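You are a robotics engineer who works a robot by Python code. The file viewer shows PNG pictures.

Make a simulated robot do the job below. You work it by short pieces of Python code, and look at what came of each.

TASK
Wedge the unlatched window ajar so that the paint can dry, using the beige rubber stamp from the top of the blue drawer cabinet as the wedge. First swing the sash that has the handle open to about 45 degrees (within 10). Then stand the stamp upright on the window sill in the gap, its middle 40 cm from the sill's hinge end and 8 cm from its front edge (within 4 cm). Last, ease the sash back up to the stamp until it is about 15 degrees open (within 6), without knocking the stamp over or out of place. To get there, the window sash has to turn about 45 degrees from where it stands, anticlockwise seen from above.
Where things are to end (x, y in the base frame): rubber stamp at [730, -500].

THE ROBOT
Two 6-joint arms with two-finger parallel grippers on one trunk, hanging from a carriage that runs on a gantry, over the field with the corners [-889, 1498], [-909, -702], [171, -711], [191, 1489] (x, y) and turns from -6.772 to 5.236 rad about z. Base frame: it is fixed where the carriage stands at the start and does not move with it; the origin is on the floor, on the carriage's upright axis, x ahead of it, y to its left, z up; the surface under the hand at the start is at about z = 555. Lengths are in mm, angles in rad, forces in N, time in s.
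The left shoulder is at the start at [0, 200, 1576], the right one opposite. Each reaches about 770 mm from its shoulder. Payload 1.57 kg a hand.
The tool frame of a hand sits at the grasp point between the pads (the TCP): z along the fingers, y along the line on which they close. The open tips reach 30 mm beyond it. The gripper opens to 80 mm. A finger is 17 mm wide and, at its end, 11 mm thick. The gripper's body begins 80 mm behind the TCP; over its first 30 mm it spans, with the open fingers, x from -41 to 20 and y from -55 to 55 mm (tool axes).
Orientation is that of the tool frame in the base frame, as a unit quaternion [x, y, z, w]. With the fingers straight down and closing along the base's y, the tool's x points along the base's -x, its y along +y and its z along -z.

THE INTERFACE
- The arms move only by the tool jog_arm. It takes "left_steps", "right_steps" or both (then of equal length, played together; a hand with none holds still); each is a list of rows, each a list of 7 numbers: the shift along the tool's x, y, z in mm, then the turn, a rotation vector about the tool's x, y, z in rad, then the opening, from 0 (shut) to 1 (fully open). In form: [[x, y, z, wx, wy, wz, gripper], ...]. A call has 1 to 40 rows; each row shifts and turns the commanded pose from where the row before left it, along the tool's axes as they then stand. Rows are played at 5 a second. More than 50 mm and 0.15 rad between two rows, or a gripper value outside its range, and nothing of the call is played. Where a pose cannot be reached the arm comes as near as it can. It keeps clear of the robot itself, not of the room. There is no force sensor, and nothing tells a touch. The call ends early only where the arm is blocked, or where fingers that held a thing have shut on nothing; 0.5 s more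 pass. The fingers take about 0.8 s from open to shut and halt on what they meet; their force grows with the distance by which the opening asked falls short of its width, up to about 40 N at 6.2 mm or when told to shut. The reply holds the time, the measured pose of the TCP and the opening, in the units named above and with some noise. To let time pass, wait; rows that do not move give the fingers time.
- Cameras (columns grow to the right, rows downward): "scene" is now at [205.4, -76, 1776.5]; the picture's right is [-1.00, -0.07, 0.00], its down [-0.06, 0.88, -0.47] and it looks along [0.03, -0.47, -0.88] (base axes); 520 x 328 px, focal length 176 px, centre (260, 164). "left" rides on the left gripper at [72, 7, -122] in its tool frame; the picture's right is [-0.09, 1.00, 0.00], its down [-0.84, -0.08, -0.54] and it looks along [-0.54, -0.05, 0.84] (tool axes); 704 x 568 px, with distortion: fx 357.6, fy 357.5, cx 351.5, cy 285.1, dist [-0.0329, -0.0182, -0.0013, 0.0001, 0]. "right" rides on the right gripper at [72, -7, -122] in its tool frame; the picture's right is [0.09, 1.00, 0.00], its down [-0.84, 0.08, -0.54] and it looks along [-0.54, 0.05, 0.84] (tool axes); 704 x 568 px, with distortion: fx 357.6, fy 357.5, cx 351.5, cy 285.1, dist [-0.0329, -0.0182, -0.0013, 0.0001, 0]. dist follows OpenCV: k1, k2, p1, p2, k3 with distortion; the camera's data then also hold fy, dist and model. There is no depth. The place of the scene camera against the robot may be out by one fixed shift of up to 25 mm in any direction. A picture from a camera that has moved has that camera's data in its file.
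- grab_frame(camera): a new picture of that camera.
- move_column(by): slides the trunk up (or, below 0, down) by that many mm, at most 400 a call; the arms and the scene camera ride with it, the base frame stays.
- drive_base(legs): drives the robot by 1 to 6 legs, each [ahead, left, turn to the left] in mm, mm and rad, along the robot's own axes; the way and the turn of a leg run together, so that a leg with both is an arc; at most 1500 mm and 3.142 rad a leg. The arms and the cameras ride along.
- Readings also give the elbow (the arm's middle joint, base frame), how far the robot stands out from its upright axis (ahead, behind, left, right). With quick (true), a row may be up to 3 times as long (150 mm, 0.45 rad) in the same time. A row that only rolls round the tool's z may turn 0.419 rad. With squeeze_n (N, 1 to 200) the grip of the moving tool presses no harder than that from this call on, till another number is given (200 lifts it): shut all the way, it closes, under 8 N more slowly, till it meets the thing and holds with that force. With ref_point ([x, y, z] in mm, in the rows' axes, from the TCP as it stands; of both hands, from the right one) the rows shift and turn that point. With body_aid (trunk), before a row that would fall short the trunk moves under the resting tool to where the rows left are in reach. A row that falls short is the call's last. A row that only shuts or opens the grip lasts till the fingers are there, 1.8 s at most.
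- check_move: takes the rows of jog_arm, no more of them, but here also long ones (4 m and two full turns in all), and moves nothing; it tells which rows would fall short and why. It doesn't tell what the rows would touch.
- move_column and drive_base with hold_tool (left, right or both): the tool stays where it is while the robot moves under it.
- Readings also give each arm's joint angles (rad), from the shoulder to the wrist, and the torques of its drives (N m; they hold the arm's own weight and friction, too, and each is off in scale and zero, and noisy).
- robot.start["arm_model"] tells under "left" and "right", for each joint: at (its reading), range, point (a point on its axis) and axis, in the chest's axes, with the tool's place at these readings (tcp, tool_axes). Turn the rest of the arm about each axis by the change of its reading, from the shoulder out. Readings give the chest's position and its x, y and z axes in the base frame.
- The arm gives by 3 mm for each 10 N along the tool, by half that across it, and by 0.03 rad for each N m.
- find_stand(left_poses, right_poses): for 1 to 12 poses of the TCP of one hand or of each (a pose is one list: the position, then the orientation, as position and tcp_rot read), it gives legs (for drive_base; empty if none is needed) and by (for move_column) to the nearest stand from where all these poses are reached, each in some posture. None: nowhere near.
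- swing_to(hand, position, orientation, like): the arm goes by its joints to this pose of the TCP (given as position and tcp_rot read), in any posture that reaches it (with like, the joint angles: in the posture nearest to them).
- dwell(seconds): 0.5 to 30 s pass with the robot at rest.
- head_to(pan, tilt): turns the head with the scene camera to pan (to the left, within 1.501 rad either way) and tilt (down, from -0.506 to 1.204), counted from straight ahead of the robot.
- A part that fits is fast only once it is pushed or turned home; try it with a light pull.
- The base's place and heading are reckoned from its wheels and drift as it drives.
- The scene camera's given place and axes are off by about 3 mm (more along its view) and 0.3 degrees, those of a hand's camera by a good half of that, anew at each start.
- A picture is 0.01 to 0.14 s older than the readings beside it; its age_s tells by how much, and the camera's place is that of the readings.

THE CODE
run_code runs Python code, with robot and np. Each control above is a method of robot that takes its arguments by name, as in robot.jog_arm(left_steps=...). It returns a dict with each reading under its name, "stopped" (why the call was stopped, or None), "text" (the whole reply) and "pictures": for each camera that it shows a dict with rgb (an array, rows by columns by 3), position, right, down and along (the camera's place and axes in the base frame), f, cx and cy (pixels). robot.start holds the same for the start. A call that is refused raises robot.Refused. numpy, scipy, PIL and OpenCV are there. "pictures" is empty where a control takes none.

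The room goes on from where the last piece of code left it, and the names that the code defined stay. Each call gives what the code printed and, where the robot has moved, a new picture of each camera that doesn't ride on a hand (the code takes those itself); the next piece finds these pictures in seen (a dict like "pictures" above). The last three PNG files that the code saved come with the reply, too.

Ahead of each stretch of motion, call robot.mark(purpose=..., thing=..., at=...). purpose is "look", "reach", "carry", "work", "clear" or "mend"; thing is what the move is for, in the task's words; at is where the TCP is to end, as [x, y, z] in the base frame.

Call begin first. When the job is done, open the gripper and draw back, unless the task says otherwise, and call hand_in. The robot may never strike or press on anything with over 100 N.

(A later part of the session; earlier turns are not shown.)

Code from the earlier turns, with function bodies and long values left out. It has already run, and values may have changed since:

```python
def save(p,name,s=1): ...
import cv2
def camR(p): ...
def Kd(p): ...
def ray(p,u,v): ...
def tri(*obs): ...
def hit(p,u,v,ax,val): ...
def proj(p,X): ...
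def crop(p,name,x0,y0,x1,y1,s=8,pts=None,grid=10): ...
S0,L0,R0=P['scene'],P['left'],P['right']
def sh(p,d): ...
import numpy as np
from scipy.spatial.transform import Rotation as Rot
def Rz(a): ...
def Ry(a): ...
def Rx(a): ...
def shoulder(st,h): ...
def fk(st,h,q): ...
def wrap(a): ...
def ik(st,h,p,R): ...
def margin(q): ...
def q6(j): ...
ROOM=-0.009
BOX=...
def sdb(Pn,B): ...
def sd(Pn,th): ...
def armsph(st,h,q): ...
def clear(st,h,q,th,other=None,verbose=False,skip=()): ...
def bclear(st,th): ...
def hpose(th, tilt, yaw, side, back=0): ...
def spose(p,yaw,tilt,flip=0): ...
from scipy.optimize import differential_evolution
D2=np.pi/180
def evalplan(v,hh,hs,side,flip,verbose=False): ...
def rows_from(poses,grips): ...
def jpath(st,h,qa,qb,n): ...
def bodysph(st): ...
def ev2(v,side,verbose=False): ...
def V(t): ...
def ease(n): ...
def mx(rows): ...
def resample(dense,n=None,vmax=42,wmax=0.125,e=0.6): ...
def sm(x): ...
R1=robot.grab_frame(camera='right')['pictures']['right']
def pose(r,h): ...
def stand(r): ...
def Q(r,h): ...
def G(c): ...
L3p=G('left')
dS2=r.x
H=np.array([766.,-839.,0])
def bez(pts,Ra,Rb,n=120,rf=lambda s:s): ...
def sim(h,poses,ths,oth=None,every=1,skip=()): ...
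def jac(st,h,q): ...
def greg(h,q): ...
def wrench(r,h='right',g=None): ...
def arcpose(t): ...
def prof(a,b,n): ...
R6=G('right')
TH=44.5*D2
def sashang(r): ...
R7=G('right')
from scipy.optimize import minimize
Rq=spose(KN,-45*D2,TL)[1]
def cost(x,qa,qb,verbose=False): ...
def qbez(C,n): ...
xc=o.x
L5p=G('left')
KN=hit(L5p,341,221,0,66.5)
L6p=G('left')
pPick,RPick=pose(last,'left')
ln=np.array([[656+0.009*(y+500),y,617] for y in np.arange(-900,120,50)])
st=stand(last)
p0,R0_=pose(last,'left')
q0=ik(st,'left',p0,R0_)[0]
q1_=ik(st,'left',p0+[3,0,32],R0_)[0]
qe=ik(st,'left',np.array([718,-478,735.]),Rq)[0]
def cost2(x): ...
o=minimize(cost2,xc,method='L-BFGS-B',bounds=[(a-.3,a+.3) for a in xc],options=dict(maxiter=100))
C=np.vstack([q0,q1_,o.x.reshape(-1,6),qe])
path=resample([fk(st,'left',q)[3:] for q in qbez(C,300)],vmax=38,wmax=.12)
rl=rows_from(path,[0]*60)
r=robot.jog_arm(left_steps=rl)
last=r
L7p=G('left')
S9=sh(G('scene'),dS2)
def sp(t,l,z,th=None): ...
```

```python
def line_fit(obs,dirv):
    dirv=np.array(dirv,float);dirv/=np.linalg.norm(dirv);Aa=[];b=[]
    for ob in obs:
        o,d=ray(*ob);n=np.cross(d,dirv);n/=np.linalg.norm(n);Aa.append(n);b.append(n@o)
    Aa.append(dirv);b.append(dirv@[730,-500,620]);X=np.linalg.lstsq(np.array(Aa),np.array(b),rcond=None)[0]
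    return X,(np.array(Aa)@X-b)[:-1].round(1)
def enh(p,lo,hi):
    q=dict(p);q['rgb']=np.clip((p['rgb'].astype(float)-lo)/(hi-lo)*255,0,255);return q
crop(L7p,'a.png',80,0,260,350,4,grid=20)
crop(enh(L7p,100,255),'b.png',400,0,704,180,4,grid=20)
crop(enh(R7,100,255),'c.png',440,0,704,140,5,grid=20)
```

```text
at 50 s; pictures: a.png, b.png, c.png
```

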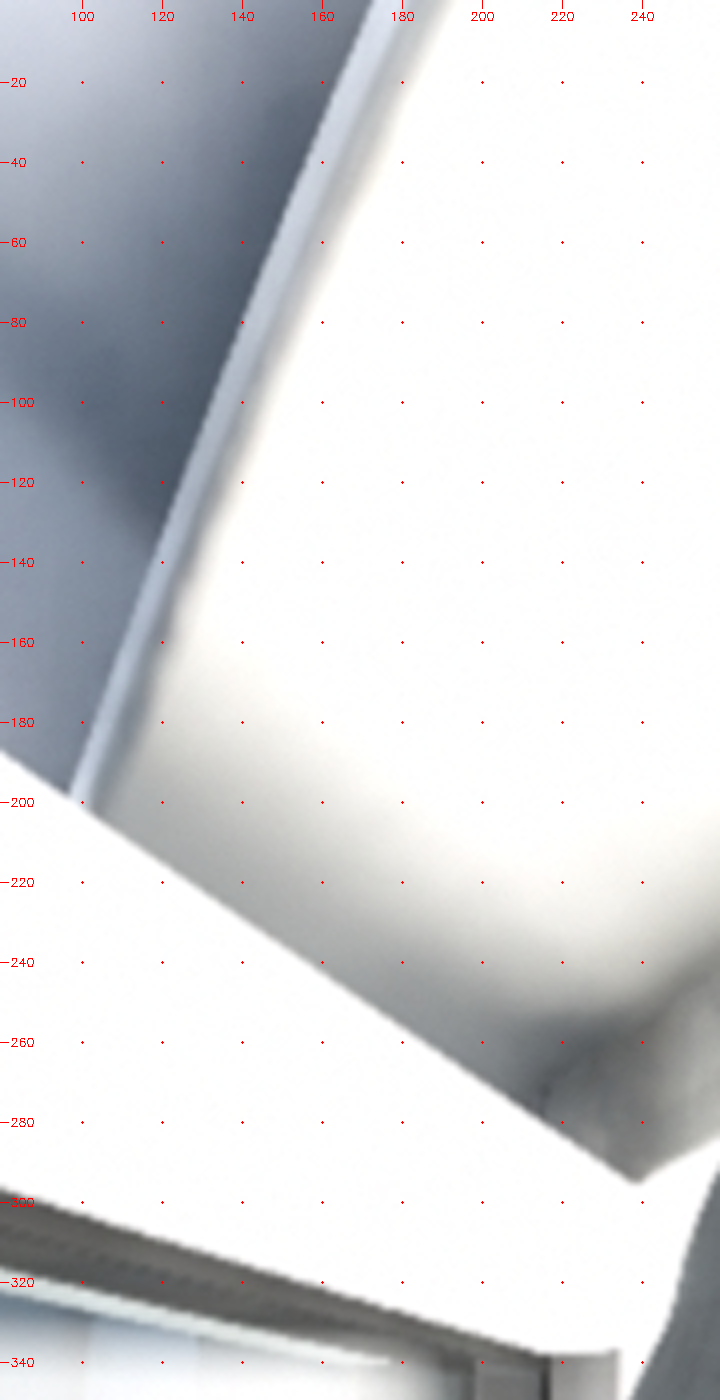

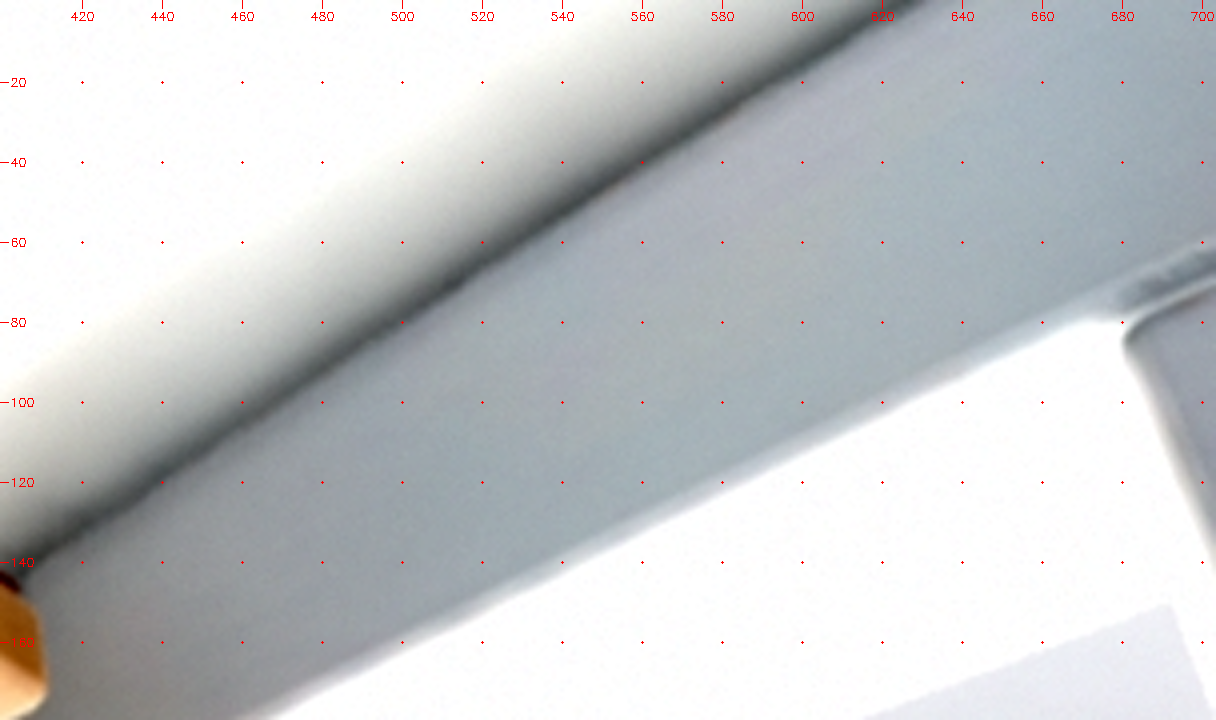

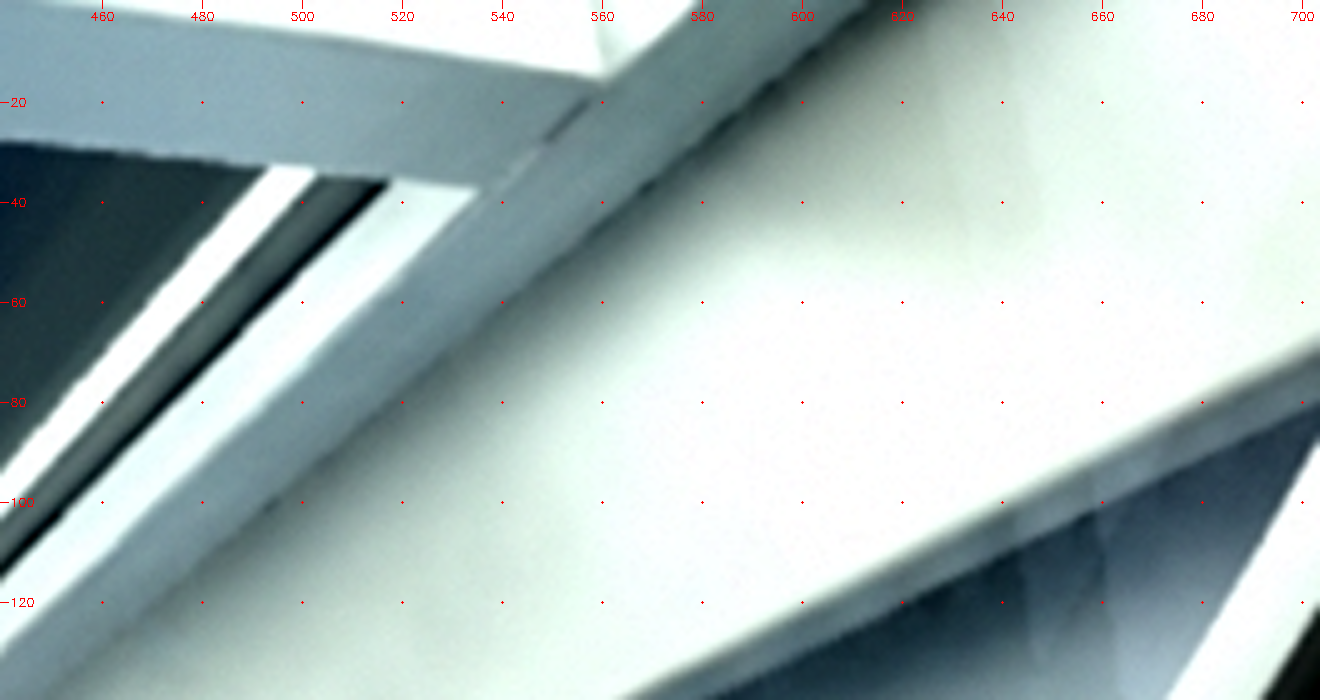

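```python
dv=[0.009,1,0]
F,e=tri((L7p,681,80),(R7,560,16),(R6,613,155));print('frame corner',F,e)
print('junction',[hit(L7p,*uv,0,F[0]-1) for uv in [(600,14),(500,78),(420,131)]],hit(R7,585,24,0,F[0]-1))
print('junction line',line_fit([(L7p,600,14),(L7p,500,78),(R7,585,24),(R7,494,100),(R1,600,224)],dv))
print('front top',line_fit([(L7p,165,40),(L7p,124,140),(R7,680,81),(R7,600,122.5),(R6,640,292),(R1,680,252),(R0,300,307),(L0,20,216)],dv))
print('front bottom',line_fit([(L7p,155,40),(L7p,117.5,140),(R7,680,90.5),(R7,600,130),(R6,640,297.5),(R1,680,261.5),(R0,300,297),(L0,20,204.5)],dv))
th=sashang(last)[0]*D2;Rs=Rz(th+ROOM)
def insash(p,u,v,ax,val,Rs=Rs):
    o,d=ray(p,u,v);o=Rs.T@(o-H);d=Rs.T@d;return o+d*(val-o[ax])/d[ax]
for t in (55,60,65,70,75): print(t,[insash(L7p,*uv,0,t).round() for uv in [(0,130),(100,200.5),(200,269.5),(238,295),(80,296),(215,338),(234,337)]])
for t in (55,65,75):
  for sx,sy in [(730,-500),(738,-497),(745,-495)]:
    v=np.array([sx,sy])-H[:2];print(t,sx,sy,round((np.arcsin((t+16)/np.hypot(*v))+np.arctan2(-v[0],v[1])-ROOM)/D2,1))
```

```text
frame corner [ 804.845 -366.742  664.501] [3.0, 0.3, 2.8]
junction [array([ 803.845, -382.203,  614.604]), array([ 803.845, -435.409,  614.111]), array([ 803.845, -493.181,  613.347])] [ 803.845 -362.066  613.401]
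junction line (array([ 803.558, -500.662,  613.821]), array([-0.1, -0. ,  1. , -0.1, -0.9]))
front top (array([ 651.478, -499.293,  623.701]), array([ 1.7,  1.8, -0.8, -0.5, -1.6, -2.1,  0.7,  1.1]))
front bottom (array([ 652.586, -499.303,  592.672]), array([ 2.1,  1.8, -1.2, -1.2, -1.4, -1.9,  0.9,  1.3]))
55 [array([ 55., 306., 651.]), array([ 55., 233., 651.]), array([ 55.,  88., 652.]), array([ 55., -23., 652.]), array([ 55., 239., 716.]), array([ 55.,  46., 717.]), array([ 55., -11., 709.])]
60 [array([ 60., 309., 655.]), array([ 60., 239., 655.]), array([ 60.,  99., 655.]), array([ 60.,  -9., 655.]), array([ 60., 244., 718.]), array([ 60.,  57., 719.]), array([ 60.,   2., 711.])]
65 [array([ 65., 313., 659.]), array([ 65., 245., 658.]), array([ 65., 109., 659.]), array([ 65.,   5., 659.]), array([ 65., 250., 720.]), array([ 65.,  69., 720.]), array([ 65.,  16., 713.])]
70 [array([ 70., 317., 663.]), array([ 70., 251., 662.]), array([ 70., 119., 663.]), array([ 70.,  18., 663.]), array([ 70., 256., 721.]), array([ 70.,  81., 722.]), array([ 70.,  29., 715.])]
75 [array([ 75., 321., 666.]), array([ 75., 257., 666.]), array([ 75., 130., 666.]), array([ 75.,  32., 666.]), array([ 75., 262., 723.]), array([ 75.,  92., 724.]), array([ 75.,  42., 717.])]
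55 730 -500 18.6
55 738 -497 17.1
55 745 -495 15.9
65 730 -500 20.3
65 738 -497 18.8
65 745 -495 17.6
75 730 -500 22.1
75 738 -497 20.6
75 745 -495 19.3
at 50 s; pictures: none, as the robot has not moved
```

```python
kt=RPick.T@(KN-pPick);print(kt)
p0,R0_=pose(last,'left')
Rpl=Rz(126*D2)@RPick;print(Rot.from_matrix(R0_.T@Rpl).as_rotvec())
T=np.array([747,-494,0])-Rpl@kt;T[2]=693;print(T)
path=resample(bez([p0,T+[0,0,28],T],R0_,Rpl),vmax=16)
sim('left',path+[(T-[0,0,13],Rpl)],TH,skip=('sill',))
rl=rows_from(path,[0]*60);print(len(rl),mx(rl));c=robot.check_move(left_steps=rl)['text'];print(c)
assert c.startswith('every')
r=robot.jog_arm(left_steps=rl);print(r['text']);last=r
L8p=G('left');crop(L8p,'a.png',0,0,704,568,2,grid=40)
crop(enh(L8p,100,255),'b.png',400,0,704,240,4,grid=20,pts=proj(L8p,[[803.6+.009*(y+500),y,613.8] for y in range(-540,-380,20)]))
```

```text
[1.659 0.514 6.19 ]
[ 0.012 -0.003  0.012]
[ 744.606 -492.279  693.   ]
0 [ 719. -478.  732.] [ 0.76  0.07  1.33  0.44 -0.78 -0.69] 0.18 (66, 7, 'sash', 193, 239)
1 [ 722. -480.  731.] [ 0.75  0.09  1.3   0.45 -0.77 -0.69] 0.19 (66, 7, 'sash', 193, 239)
2 [ 727. -483.  728.] [ 0.75  0.11  1.26  0.46 -0.75 -0.71] 0.21 (64, 10, 'mullion', 192, 239)
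3 [ 734. -487.  722.] [ 0.75  0.15  1.18  0.48 -0.71 -0.74] 0.25 (59, 10, 'mullion', 192, 239)
4 [ 741. -490.  713.] [ 0.75  0.2   1.07  0.51 -0.66 -0.78] 0.3 (54, 10, 'mullion', 191, 239)
5 [ 744. -492.  703.] [ 0.75  0.23  0.97  0.56 -0.61 -0.84] 0.35 (52, 10, 'mullion', 190, 239)
6 [ 745. -492.  696.] [ 0.75  0.25  0.91  0.6  -0.57 -0.89] 0.39 (51, 10, 'mullion', 190, 239)
7 [ 745. -492.  693.] [ 0.75  0.27  0.87  0.62 -0.55 -0.92] 0.41 (51, 10, 'mullion', 189, 239)
8 [ 745. -492.  680.] [ 0.75  0.31  0.73  0.73 -0.48 -1.04] 0.43 (51, 10, 'mullion', 188, 239)
7 (np.float64(11.8), np.float64(0.004))
every row is in reach
t: 52.6
left_position: [744.6, -491.1, 692.7]
left_tcp_rot: [0.364, 0.86, -0.138, 0.33]
left_gripper_width: 29.6
left_joint angles: [0.752, 0.26, 0.0, 0.878, 0.625, -0.553, -0.922]
left_joint torques: [-0.42, 7.33, 0.03, 4.38, 0.22, 0.48, 0.02]
left_elbow: [449.6, -318.0, 989.1]
right_position: [466.9, -597.3, 1062.0]
right_tcp_rot: [0.751, -0.26, 0.171, -0.582]
right_gripper_width: 16.7
right_joint angles: [-0.361, 0.723, 0.0, 1.215, -1.789, 1.747, 0.382]
right_joint torques: [-1.65, 15.0, 0.01, 6.13, 4.13, 1.27, -0.03]
right_elbow: [164.2, -623.5, 1066.5]
left joints allow a turn about the tool's z of: [2.094, -3.84]
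trunk travel left (down, up): [-272.0, 364.0]
robot x, y, heading: [171.5, -379.0, -1.071]
stands out: [484.0, 94.0, 484.0, 281.0]
chest position: [169.4, -381.3, 1272.5]
chest axes: [[0.4786, -0.878, 0.0008], [0.878, 0.4786, 0.0003], [-0.0007, 0.0006, 1.0]]
head pan, tilt: [1.449, 1.201]
at 53 s; pictures: scene, a.png, b.png
```

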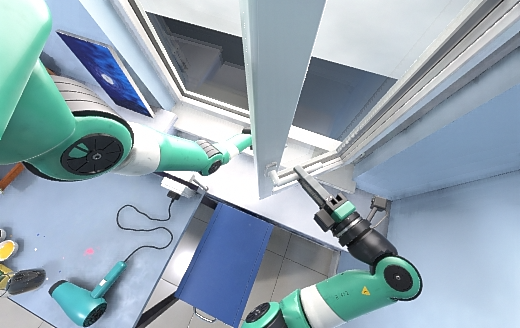

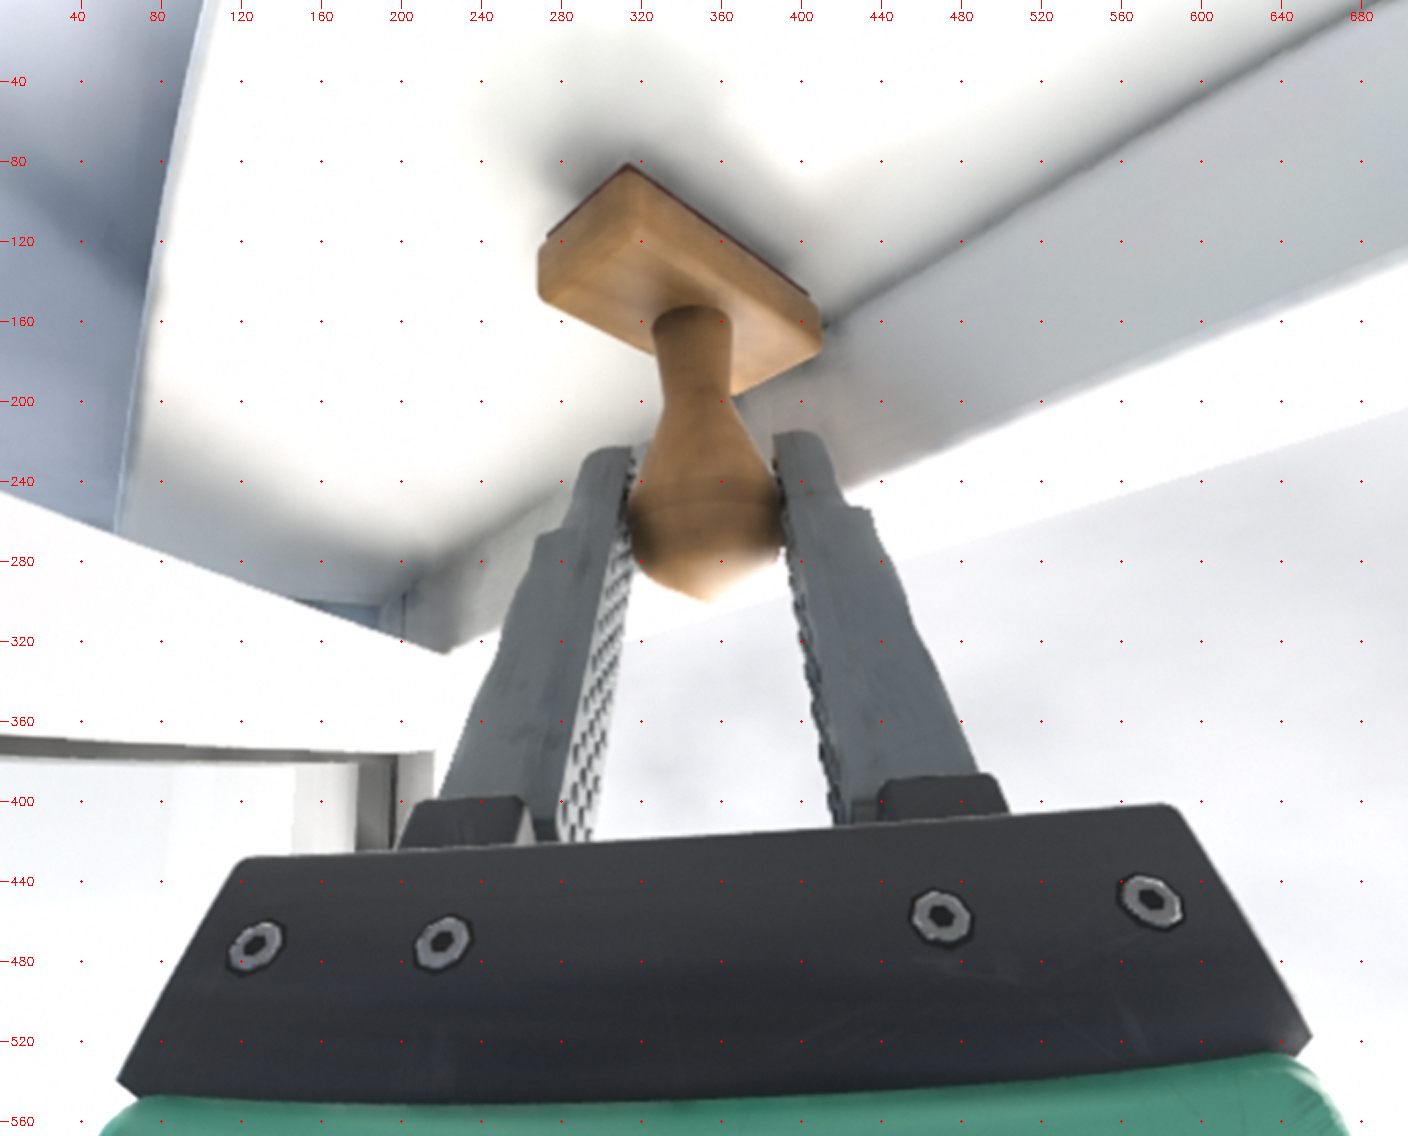

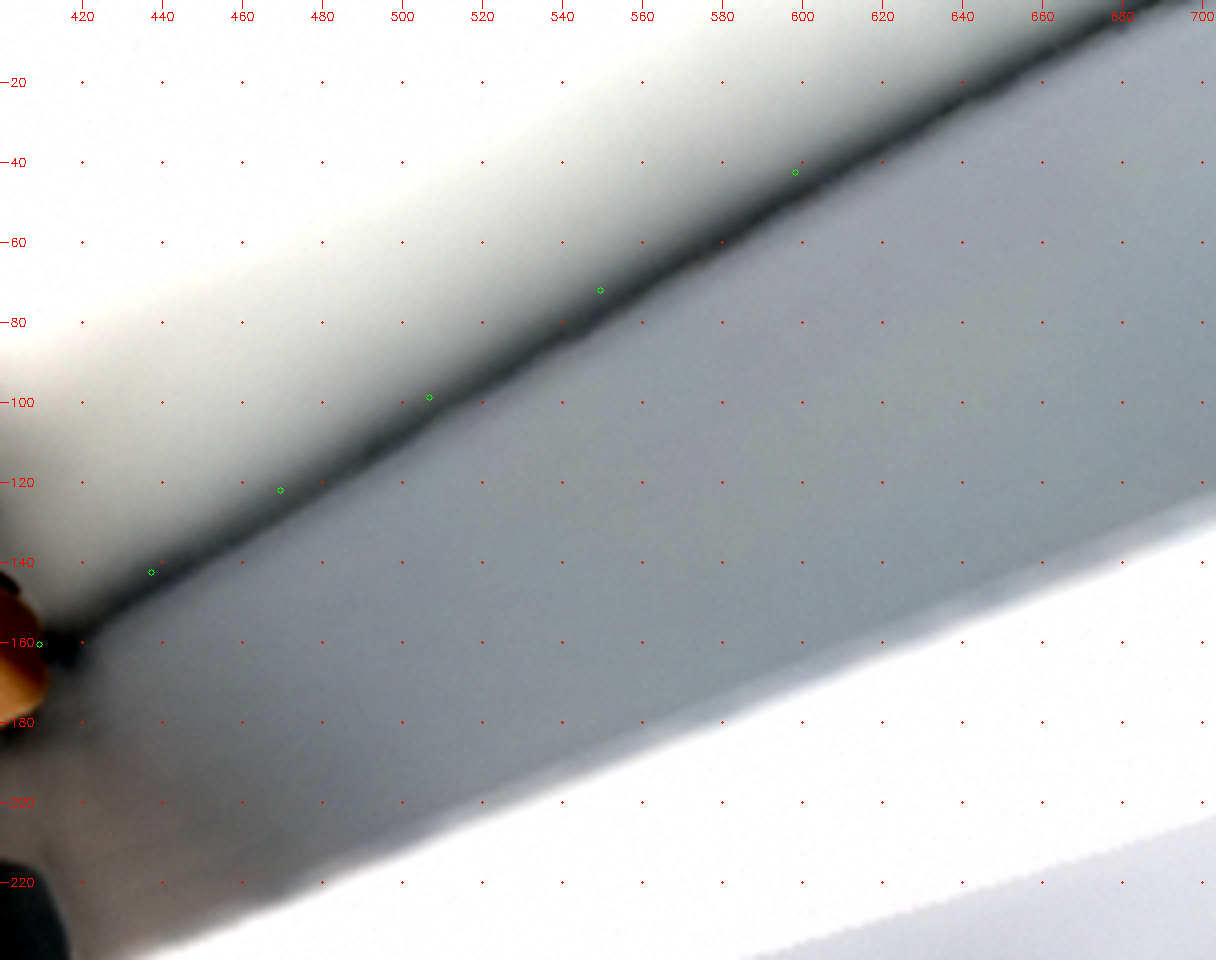

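```python
print('junction line',line_fit([(L7p,600,13),(L7p,500,77),(L8p,600,45.5),(L8p,500,106)],dv))
p0,R0_=pose(last,'left');d=R0_.T@np.array([0,0,-8.])
t0=np.array(last['left_joint torques'])
r=robot.jog_arm(left_steps=[[*map(float,d*f),0,0,0,0] for f in (.45,.35,.2)]);last=r
print(r['left_position'],r['left_tcp_rot'],r['left_gripper_width'],np.array(r['left_joint torques'])-t0)
L9p=G('left');crop(L9p,'a.png',0,0,704,568,2,grid=40)
```

```text
junction line (array([ 781.458, -500.463,  633.295]), array([-0. ,  0. , -0.1,  0.1]))
[745.2, -491.4, 684.9] [0.364, 0.86, -0.138, 0.33] 29.6 [ 0.05 -0.08 -0.03 -0.88 -0.07 -0.17  0.02]
at 53 s; pictures: scene, a.png
```

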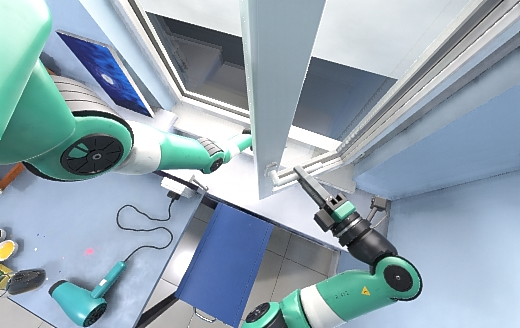

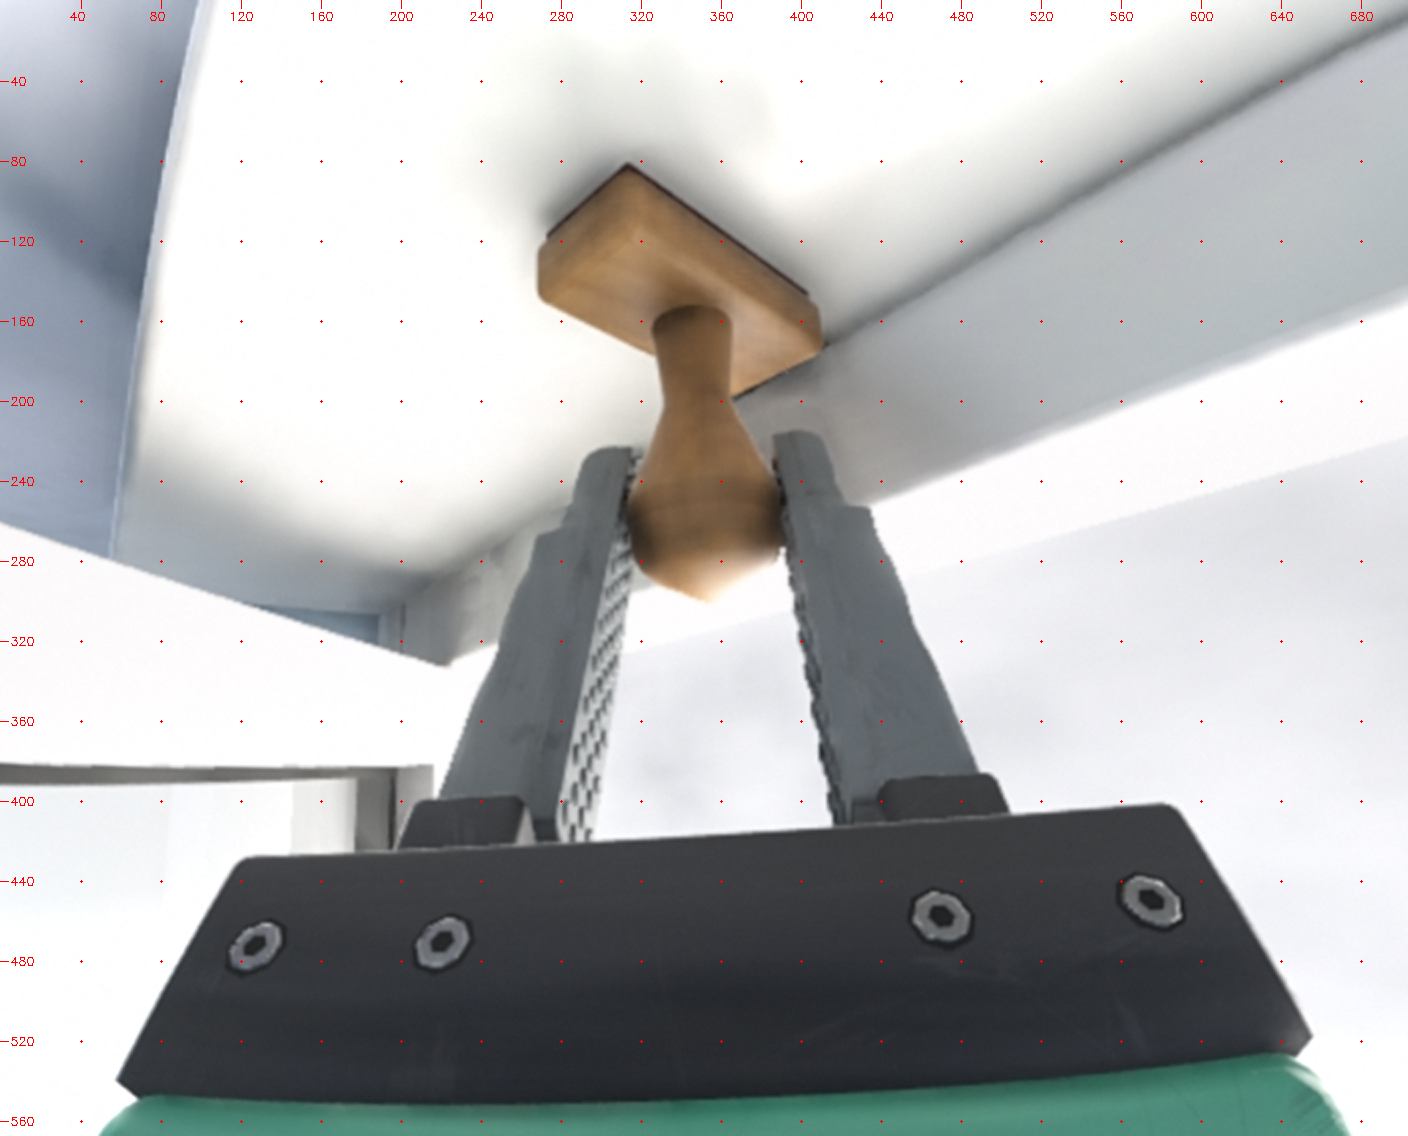

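```python
st=stand(last);pP,RP=pose(last,'left');KS=pP+RP@kt;print('stamp knob',KS)
camO=RP.T@(L9p['position']-pP);camA=RP.T@camR(L9p)
mask=np.ones((568,704),np.uint8)
for poly in ([(262,222),(272,260),(205,430),(70,410),(195,268),(235,225)],[(438,205),(438,248),(518,412),(640,380),(512,242),(470,205)],[(70,402),(640,372),(704,568),(20,568)]): cv2.fillPoly(mask,[np.array(poly)],0)
pad=np.pad(mask,600);dm=cv2.distanceTransform(pad,cv2.DIST_L2,5)-cv2.distanceTransform(1-pad,cv2.DIST_L2,5)
def view(T,R,Xs):
    c=T+R@camO;Xc=(Xs-c)@(R@camA);uv=Xc[:,:2]/np.maximum(Xc[:,2:],20)*350+[351.5,285]
    i=np.clip(uv+600,0,[1900,1760]).astype(int);return c,uv,dm[i[:,1],i[:,0]].min()
q0=ik(st,'left',pP,RP)[0];qb=ik(st,'left',pP-65*RP[:,2],RP)[0];print(q0,qb)
qR17=ik(st,'right',*arcpose(16*D2))[1];o17=armsph(st,'right',qR17)
def pc(q,verbose=False):
    S,E,W,T,R=fk(st,'left',q);Pn,rr_=armsph(st,'left',q)
    Pn=np.vstack([Pn,T+np.array([[0,42,22],[0,-42,22],[0,48,-40],[0,-48,-40]])@R.T]);rr_=np.r_[rr_,12,12,15,15]
    cl=min((sd(Pn,t*D2)-rr_[:,None]).min() for t in (14,22,30,38,45))
    c,uv,m=view(T,R,np.array([KS+[0,0,17],KS-[0,0,62],KS-[30,0,0]]));tt=(Rz(17.5*D2+ROOM).T@(c-H))[0]
    if verbose: print(q,T,R[:,2],'cl',cl,'cam',c,tt,uv,m,Rot.from_matrix(RP.T@R).magnitude())
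    return max(0,45-cl)+max(0,25-m)+max(0,74-tt)+max(0,.12-margin(q))*500+np.linalg.norm(T-pP)/25+Rot.from_matrix(RP.T@R).magnitude()*6
r=differential_evolution(pc,[(.7,1.8),(-.8,.8),(.5,2.4),(-1,2),(-.95,-.3),(-2.9,2)],maxiter=150,popsize=12,seed=1,polish=False,tol=1e-4);pc(r.x,True);print(r.fun);qv=r.x
```

```text
stamp knob [ 747.602 -493.111  679.188]
[ 0.75   0.293  0.788  0.68  -0.507 -0.986] [ 0.823  0.045  1.365  0.496 -0.82  -0.785]
[ 1.479 -0.116  1.364  1.014 -0.84  -2.839] [ 699.323 -287.082  730.045] [ 0.718 -0.378 -0.585] cl 44.99354112377988 cam [ 640.632 -175.287  796.533] 73.976895486812 [[392.691 344.896]
 [329.748 311.7  ]
 [361.742 361.896]] 25.787598 1.2122301758395535
15.871617137278504
at 53 s; pictures: none, as the robot has not moved
```

```python
def allsph(q):
    S,E,W,T,R=fk(st,'left',q);Pn,rr_=armsph(st,'left',q)
    return np.vstack([Pn,T+np.array([[0,42,22],[0,-42,22],[0,48,-40],[0,-48,-40]])@R.T]),np.r_[rr_,12,12,15,15]
def pc2(q):
    Pn,rr_=allsph(q);d=(sd(Pn,17*D2)-rr_[:,None])[:,-2].min()
    return pc(q)+max(0,100-d)*.5+max(0,750-fk(st,'left',q)[3][2])*.3
r=differential_evolution(pc2,[(1.1,1.8),(-.8,.8),(.5,2.4),(0,2),(-.95,-.3),(-2.9,0)],maxiter=150,popsize=12,seed=1,polish=False,tol=1e-4);pc(r.x,True);print(r.fun);qv=r.x
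Tv,Rv=fk(st,'left',qv)[3:]
dense=bez([pP,pP-70*RP[:,2],pP-115*RP[:,2],Tv+[-15,-90,10],Tv],RP,Rv,n=200,rf=lambda s:sm((s-.2)/.8)*.5+.5*np.clip((s-.3)/.7,0,1))
path=resample(dense,vmax=30,wmax=.12)
sim('left',path,TH)
for T,R in path[:8]:
    k=R.T@(KS-T);print(k.round())
rl=rows_from(path,[1]*60);print(len(rl),mx(rl));print(robot.check_move(left_steps=rl)['text'])
```

```text
[ 1.65  -0.156  1.606  1.303 -0.839 -2.39 ] [ 733.461 -224.304  844.48 ] [ 0.928 -0.251 -0.276] cl 15.560827921823147 cam [ 624.315 -132.455  840.714] 70.88360830603281 [[ 96.771 342.85 ]
 [ 24.229 293.476]
 [ 49.027 355.444]] 25.0 0.9240282131231019
50.554052661658986
0 [ 745. -491.  685.] [ 0.75  0.29  0.79  0.68 -0.51 -0.99] 0.45 (51, 10, 'mullion', 189, 239)
1 [ 742. -488.  691.] [ 0.76  0.25  0.88  0.63 -0.55 -0.93] 0.41 (52, 10, 'mullion', 190, 239)
2 [ 734. -480.  702.] [ 0.77  0.18  1.04  0.57 -0.64 -0.86] 0.32 (56, 10, 'mullion', 191, 239)
3 [ 725. -468.  720.] [ 0.81  0.1   1.23  0.52 -0.75 -0.82] 0.21 (62, 10, 'mullion', 193, 239)
4 [ 717. -451.  739.] [ 0.85  0.03  1.41  0.5  -0.85 -0.81] 0.11 (69, 10, 'mullion', 193, 239)
5 [ 712. -432.  758.] [ 0.88 -0.05  1.55  0.46 -0.85 -0.84] 0.11 (81, 10, 'mullion', 193, 239)
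6 [ 710. -413.  774.] [ 0.92 -0.12  1.66  0.44 -0.82 -0.91] 0.14 (86, 5, 'socket', 193, 239)
7 [ 710. -392.  789.] [ 0.97 -0.18  1.73  0.46 -0.77 -1.02] 0.19 (86, 5, 'socket', 192, 239)
8 [ 711. -370.  803.] [ 1.04 -0.22  1.78  0.51 -0.72 -1.17] 0.24 (85, 7, 'socket', 192, 239)
9 [ 714. -346.  815.] [ 1.13 -0.25  1.81  0.62 -0.69 -1.37] 0.27 (83, 7, 'socket', 191, 239)
10 [ 717. -322.  826.] [ 1.24 -0.26  1.81  0.77 -0.67 -1.61] 0.29 (81, 7, 'socket', 191, 239)
11 [ 721. -296.  835.] [ 1.35 -0.26  1.78  0.94 -0.69 -1.85] 0.27 (78, 7, 'socket', 191, 239)
12 [ 725. -270.  842.] [ 1.47 -0.23  1.74  1.1  -0.73 -2.08] 0.23 (74, 7, 'socket', 191, 239)
13 [ 730. -247.  845.] [ 1.56 -0.2   1.68  1.21 -0.78 -2.25] 0.18 (70, 7, 'socket', 192, 239)
14 [ 732. -232.  845.] [ 1.62 -0.17  1.63  1.27 -0.82 -2.34] 0.14 (67, 7, 'socket', 192, 239)
15 [ 733. -224.  844.] [ 1.65 -0.16  1.61  1.3  -0.84 -2.39] 0.12 (66, 7, 'socket', 193, 239)
[2. 1. 6.]
[ 2.  1. 14.]
[ 2.  0. 30.]
[ 2. -2. 53.]
[ 2. -8. 79.]
[  4. -25. 103.]
[  4. -49. 120.]
[  2. -76. 133.]
15 (np.float64(27.3), np.float64(0.109))
every row is in reach
at 53 s; pictures: scene
```

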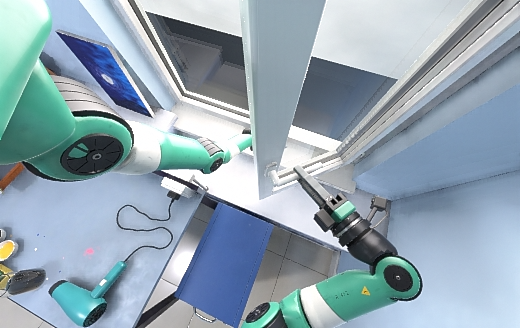

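```python
BOX[0]=[[802,-370,0],[900,200,2500]]
def pc2(q,verbose=False):
    Pn,rr_=allsph(q);D=(sd(Pn,17*D2)-rr_[:,None]);d=D[:,-2].min()
    if verbose: print('sash',d,'all',D.min())
    return pc(q)+max(0,90-d)*.3+max(0,42-D.min())*4
r=differential_evolution(pc2,[(1.3,1.8),(-.4,.4),(.8,1.9),(.5,1.6),(-.95,-.5),(-2.9,-2.2)],maxiter=150,popsize=12,seed=3,polish=False,tol=1e-4);pc(r.x,True);pc2(r.x,True);print(r.fun);qv=r.x
Tv,Rv=fk(st,'left',qv)[3:]
dense=bez([pP,pP-65*RP[:,2],pP-95*RP[:,2],Tv+[-5,-90,10],Tv],RP,Rv,n=200,rf=lambda s:sm((s-.25)/.75)*.5+.5*np.clip((s-.35)/.65,0,1))
path=resample(dense,vmax=30,wmax=.13)
sim('left',path,TH)
for T,R in path[:9]:
    k=R.T@(KS-T);print(k.round())
rl=rows_from(path,[1]*60);print(len(rl),mx(rl));print(robot.check_move(left_steps=rl)['text'])
```

```text
[ 1.485 -0.147  1.448  1.002 -0.84  -2.881] [ 700.724 -283.343  746.083] [ 0.744 -0.359 -0.564] cl 46.43515294320115 cam [ 640.392 -174.44   815.823] 73.99546994101914 [[388.349 344.067]
 [325.897 317.04 ]
 [359.311 362.983]] 25.0 1.2956831533177429
sash 60.91376607906521 all 49.588000105194126
25.359724699007877
0 [ 745. -491.  685.] [ 0.75  0.29  0.79  0.68 -0.51 -0.99] 0.45 (62, 6, 'sash', 189, 239)
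1 [ 742. -488.  691.] [ 0.76  0.25  0.89  0.63 -0.56 -0.93] 0.4 (64, 10, 'mullion', 190, 239)
2 [ 734. -480.  702.] [ 0.77  0.18  1.04  0.57 -0.64 -0.86] 0.32 (66, 10, 'mullion', 191, 239)
3 [ 724. -467.  719.] [ 0.81  0.1   1.23  0.52 -0.75 -0.82] 0.21 (71, 10, 'mullion', 193, 239)
4 [ 713. -448.  735.] [ 0.86  0.02  1.4   0.5  -0.84 -0.85] 0.12 (78, 10, 'mullion', 193, 239)
5 [ 709. -438.  740.] [ 0.87 -0.02  1.46  0.47 -0.84 -0.94] 0.12 (84, 10, 'mullion', 194, 239)
6 [ 707. -428.  744.] [ 0.88 -0.05  1.51  0.45 -0.83 -1.05] 0.13 (86, 6, 'socket', 193, 239)
7 [ 704. -417.  747.] [ 0.9  -0.08  1.55  0.44 -0.81 -1.17] 0.15 (85, 6, 'socket', 193, 239)
8 [ 703. -406.  749.] [ 0.93 -0.11  1.58  0.45 -0.79 -1.31] 0.17 (82, 7, 'socket', 193, 239)
9 [ 701. -393.  750.] [ 0.97 -0.14  1.59  0.47 -0.76 -1.47] 0.2 (77, 7, 'socket', 193, 239)
10 [ 700. -380.  751.] [ 1.01 -0.16  1.6   0.52 -0.73 -1.65] 0.23 (72, 7, 'socket', 193, 239)
11 [ 699. -365.  751.] [ 1.08 -0.18  1.6   0.59 -0.71 -1.87] 0.25 (67, 7, 'socket', 192, 239)
12 [ 699. -348.  751.] [ 1.16 -0.19  1.58  0.69 -0.71 -2.12] 0.25 (62, 7, 'socket', 192, 239)
13 [ 699. -328.  750.] [ 1.26 -0.19  1.55  0.81 -0.73 -2.4 ] 0.23 (57, 7, 'socket', 192, 239)
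14 [ 700. -307.  748.] [ 1.37 -0.18  1.51  0.92 -0.77 -2.66] 0.19 (53, 7, 'socket', 192, 239)
15 [ 700. -291.  747.] [ 1.45 -0.16  1.47  0.98 -0.82 -2.82] 0.14 (50, 7, 'socket', 193, 239)
16 [ 701. -283.  746.] [ 1.49 -0.15  1.45  1.   -0.84 -2.88] 0.12 (50, 7, 'socket', 193, 239)
[2. 1. 6.]
[ 2.  1. 14.]
[ 2.  0. 30.]
[ 0. -1. 53.]
[-5. -7. 79.]
[-10. -14.  89.]
[-18. -20.  97.]
[-27. -26. 104.]
[-39. -31. 110.]
16 (np.float64(26.6), np.float64(0.119))
every row is in reach
at 53 s; pictures: scene
```

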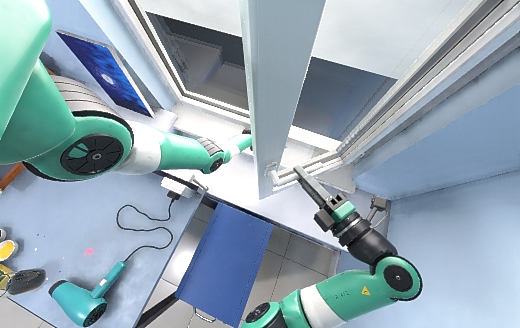

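```python
robot.mark(purpose="clear",thing="rubber stamp",at=[float(x) for x in Tv])
r=robot.jog_arm(left_steps=[[0,0,0,0,0,0,.75]]+rl);print(r['text']);last=r
L10=G('left');crop(L10,'a.png',0,0,704,568,2,grid=40,pts=proj(L10,[KS,KS-[0,0,62]]))
crop(L10,'b.png',290,270,430,390,7,grid=10,pts=proj(L10,[KS,KS-[0,0,62]]))
print(sashang(r))
```

```text
t: 57.8
left_position: [700.3, -284.0, 746.3]
left_tcp_rot: [0.729, 0.499, 0.229, 0.409]
left_gripper_width: 79.4
left_joint angles: [1.497, -0.141, 0.0, 1.433, 1.016, -0.853, -2.899]
left_joint torques: [0.54, 3.83, -0.05, 4.05, 0.54, 0.09, -0.05]
left_elbow: [332.9, -289.6, 967.0]
right_position: [466.8, -597.4, 1061.4]
right_tcp_rot: [0.75, -0.259, 0.171, -0.584]
right_gripper_width: 16.7
right_joint angles: [-0.361, 0.728, 0.0, 1.204, -1.787, 1.751, 0.377]
right_joint torques: [-1.86, 14.77, -0.14, 6.24, 4.11, 1.12, 0.03]
right_elbow: [166.4, -622.2, 1072.1]
left joints allow a turn about the tool's z of: [0.0, -5.76]
trunk travel left (down, up): [-272.0, 364.0]
robot x, y, heading: [171.5, -379.0, -1.071]
stands out: [486.0, 94.0, 554.0, 281.0]
chest position: [169.4, -381.4, 1272.5]
chest axes: [[0.4786, -0.878, 0.0009], [0.878, 0.4786, 0.0002], [-0.0007, 0.0007, 1.0]]
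head pan, tilt: [1.449, 1.201]
(np.float64(44.4982081431548), np.float64(-3.692350220521007))
at 58 s; pictures: scene, a.png, b.png
```

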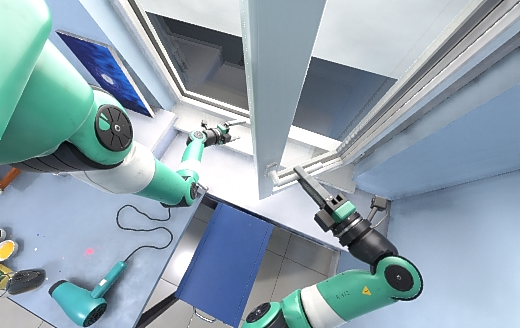

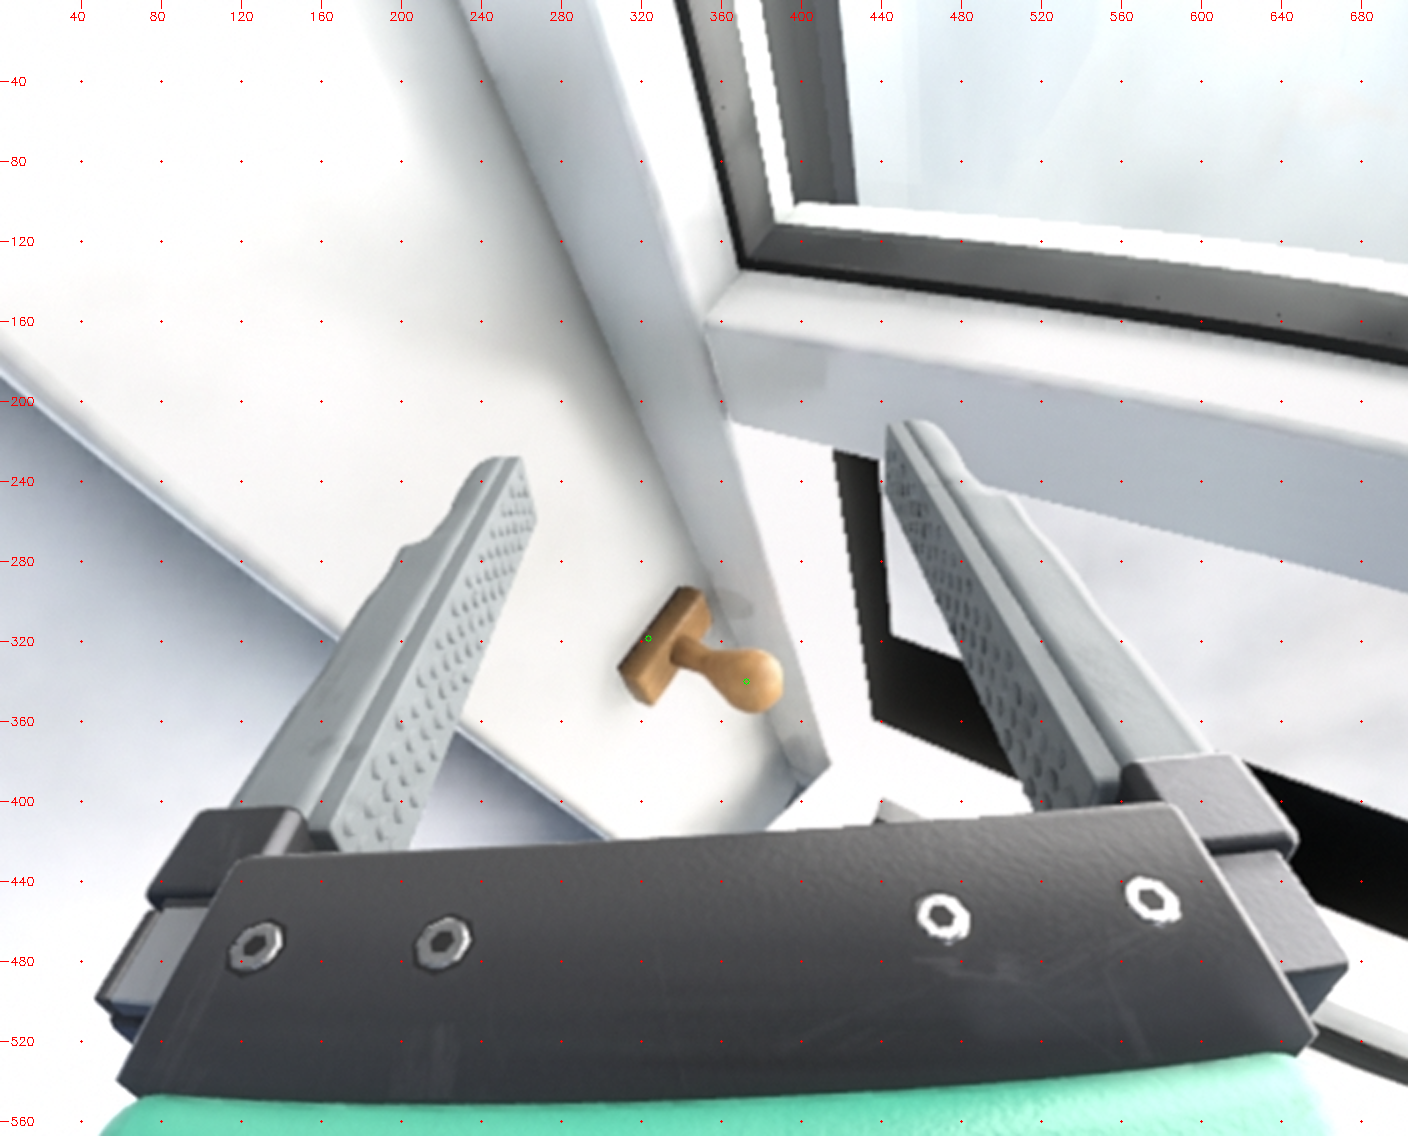

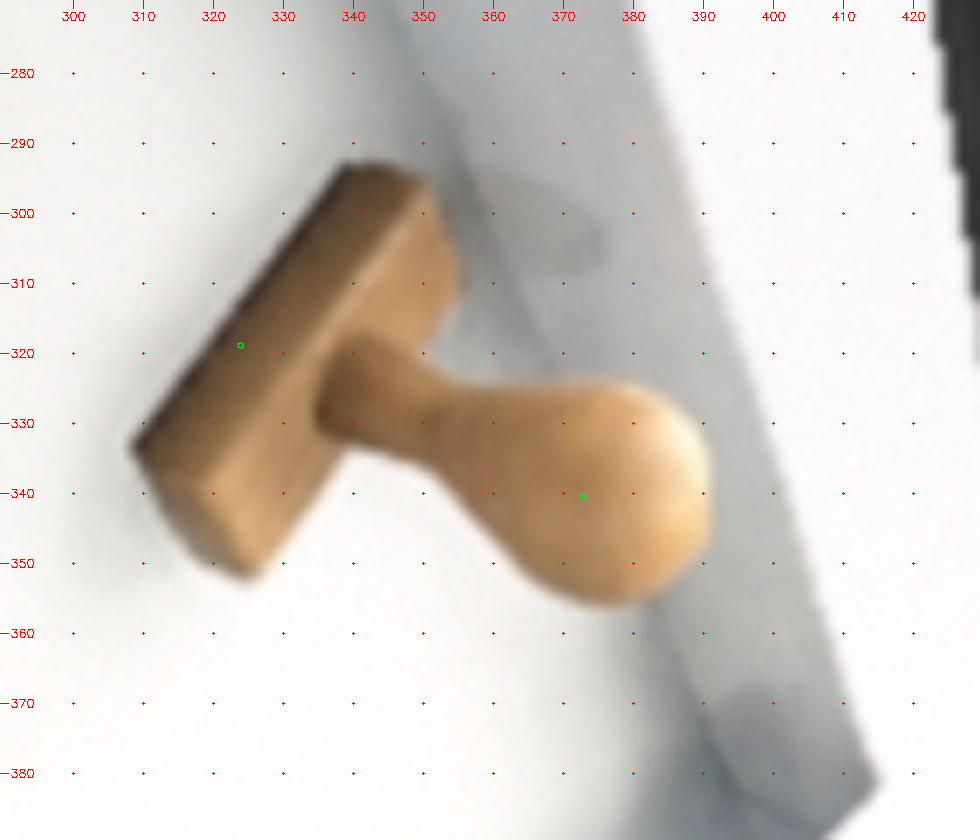

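```python
TH2=21*D2
rr=rows_from([arcpose(t) for t in prof(TH,TH2,15)],[0]*40);print(mx(rr));c=robot.check_move(right_steps=rr)['text'];print(c)
Pn,rr_=allsph(Q(last,'left'));print([round((sd(Pn,t*D2)-rr_[:,None])[:,-2].min()) for t in (45,35,25,21,17,15)])
assert c.startswith('every')
robot.mark(purpose="work",thing="window sash",at=[float(x) for x in arcpose(18*D2)[0]])
r=robot.jog_arm(right_steps=rr);print(r['text']);last=r
print(sashang(r),wrench(r))
L11=G('left');R8=G('right')
pts=[sp(68,l,z) for l in (20,200,350,465) for z in (661,720)]+[sp(68,465,z) for z in (760,800)]
crop(L11,'a.png',0,0,704,568,2,grid=40,pts=proj(L11,pts))
crop(L11,'b.png',270,270,530,430,5,grid=10,pts=proj(L11,pts));save(R8,'c.png',1)
```

```text
(np.float64(13.3), np.float64(0.034))
every row is in reach
[129, 121, 78, 73, 61, 51]
t: 61.3
left_position: [700.1, -281.2, 744.2]
left_tcp_rot: [0.729, 0.5, 0.23, 0.407]
left_gripper_width: 79.4
left_joint angles: [1.497, -0.141, 0.0, 1.435, 1.014, -0.852, -2.897]
left_joint torques: [0.16, 3.71, 0.18, 4.16, 0.61, 0.07, -0.03]
left_elbow: [332.9, -289.6, 967.0]
right_position: [588.3, -496.1, 1062.5]
right_tcp_rot: [0.683, -0.406, 0.284, -0.537]
right_gripper_width: 16.7
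right_joint angles: [-0.756, 0.623, 0.0, 1.41, -2.18, 1.112, 0.754]
right_joint torques: [-2.03, 16.6, 0.12, 7.25, 2.59, -1.39, 0.15]
right_elbow: [187.7, -541.1, 1046.3]
right joints allow a turn about the tool's z of: [2.269, -3.665]
trunk travel left (down, up): [-272.0, 364.0]
robot x, y, heading: [171.4, -379.0, -1.071]
stands out: [406.0, 94.0, 553.0, 289.0]
chest position: [168.4, -380.1, 1272.1]
chest axes: [[0.4786, -0.878, 0.0002], [0.878, 0.4786, -0.0004], [0.0003, 0.0004, 1.0]]
head pan, tilt: [1.449, 1.201]
(np.float64(20.813024413281173), np.float64(-2.0492002290228015)) (array([1.8, 4.3, 8.8, 0. , 0.3, 0.1]), array([-2.66,  4.84,  2.93,  1.76, -0.66,  0.17]))
at 61 s; pictures: scene, a.png, b.png, c.png
```

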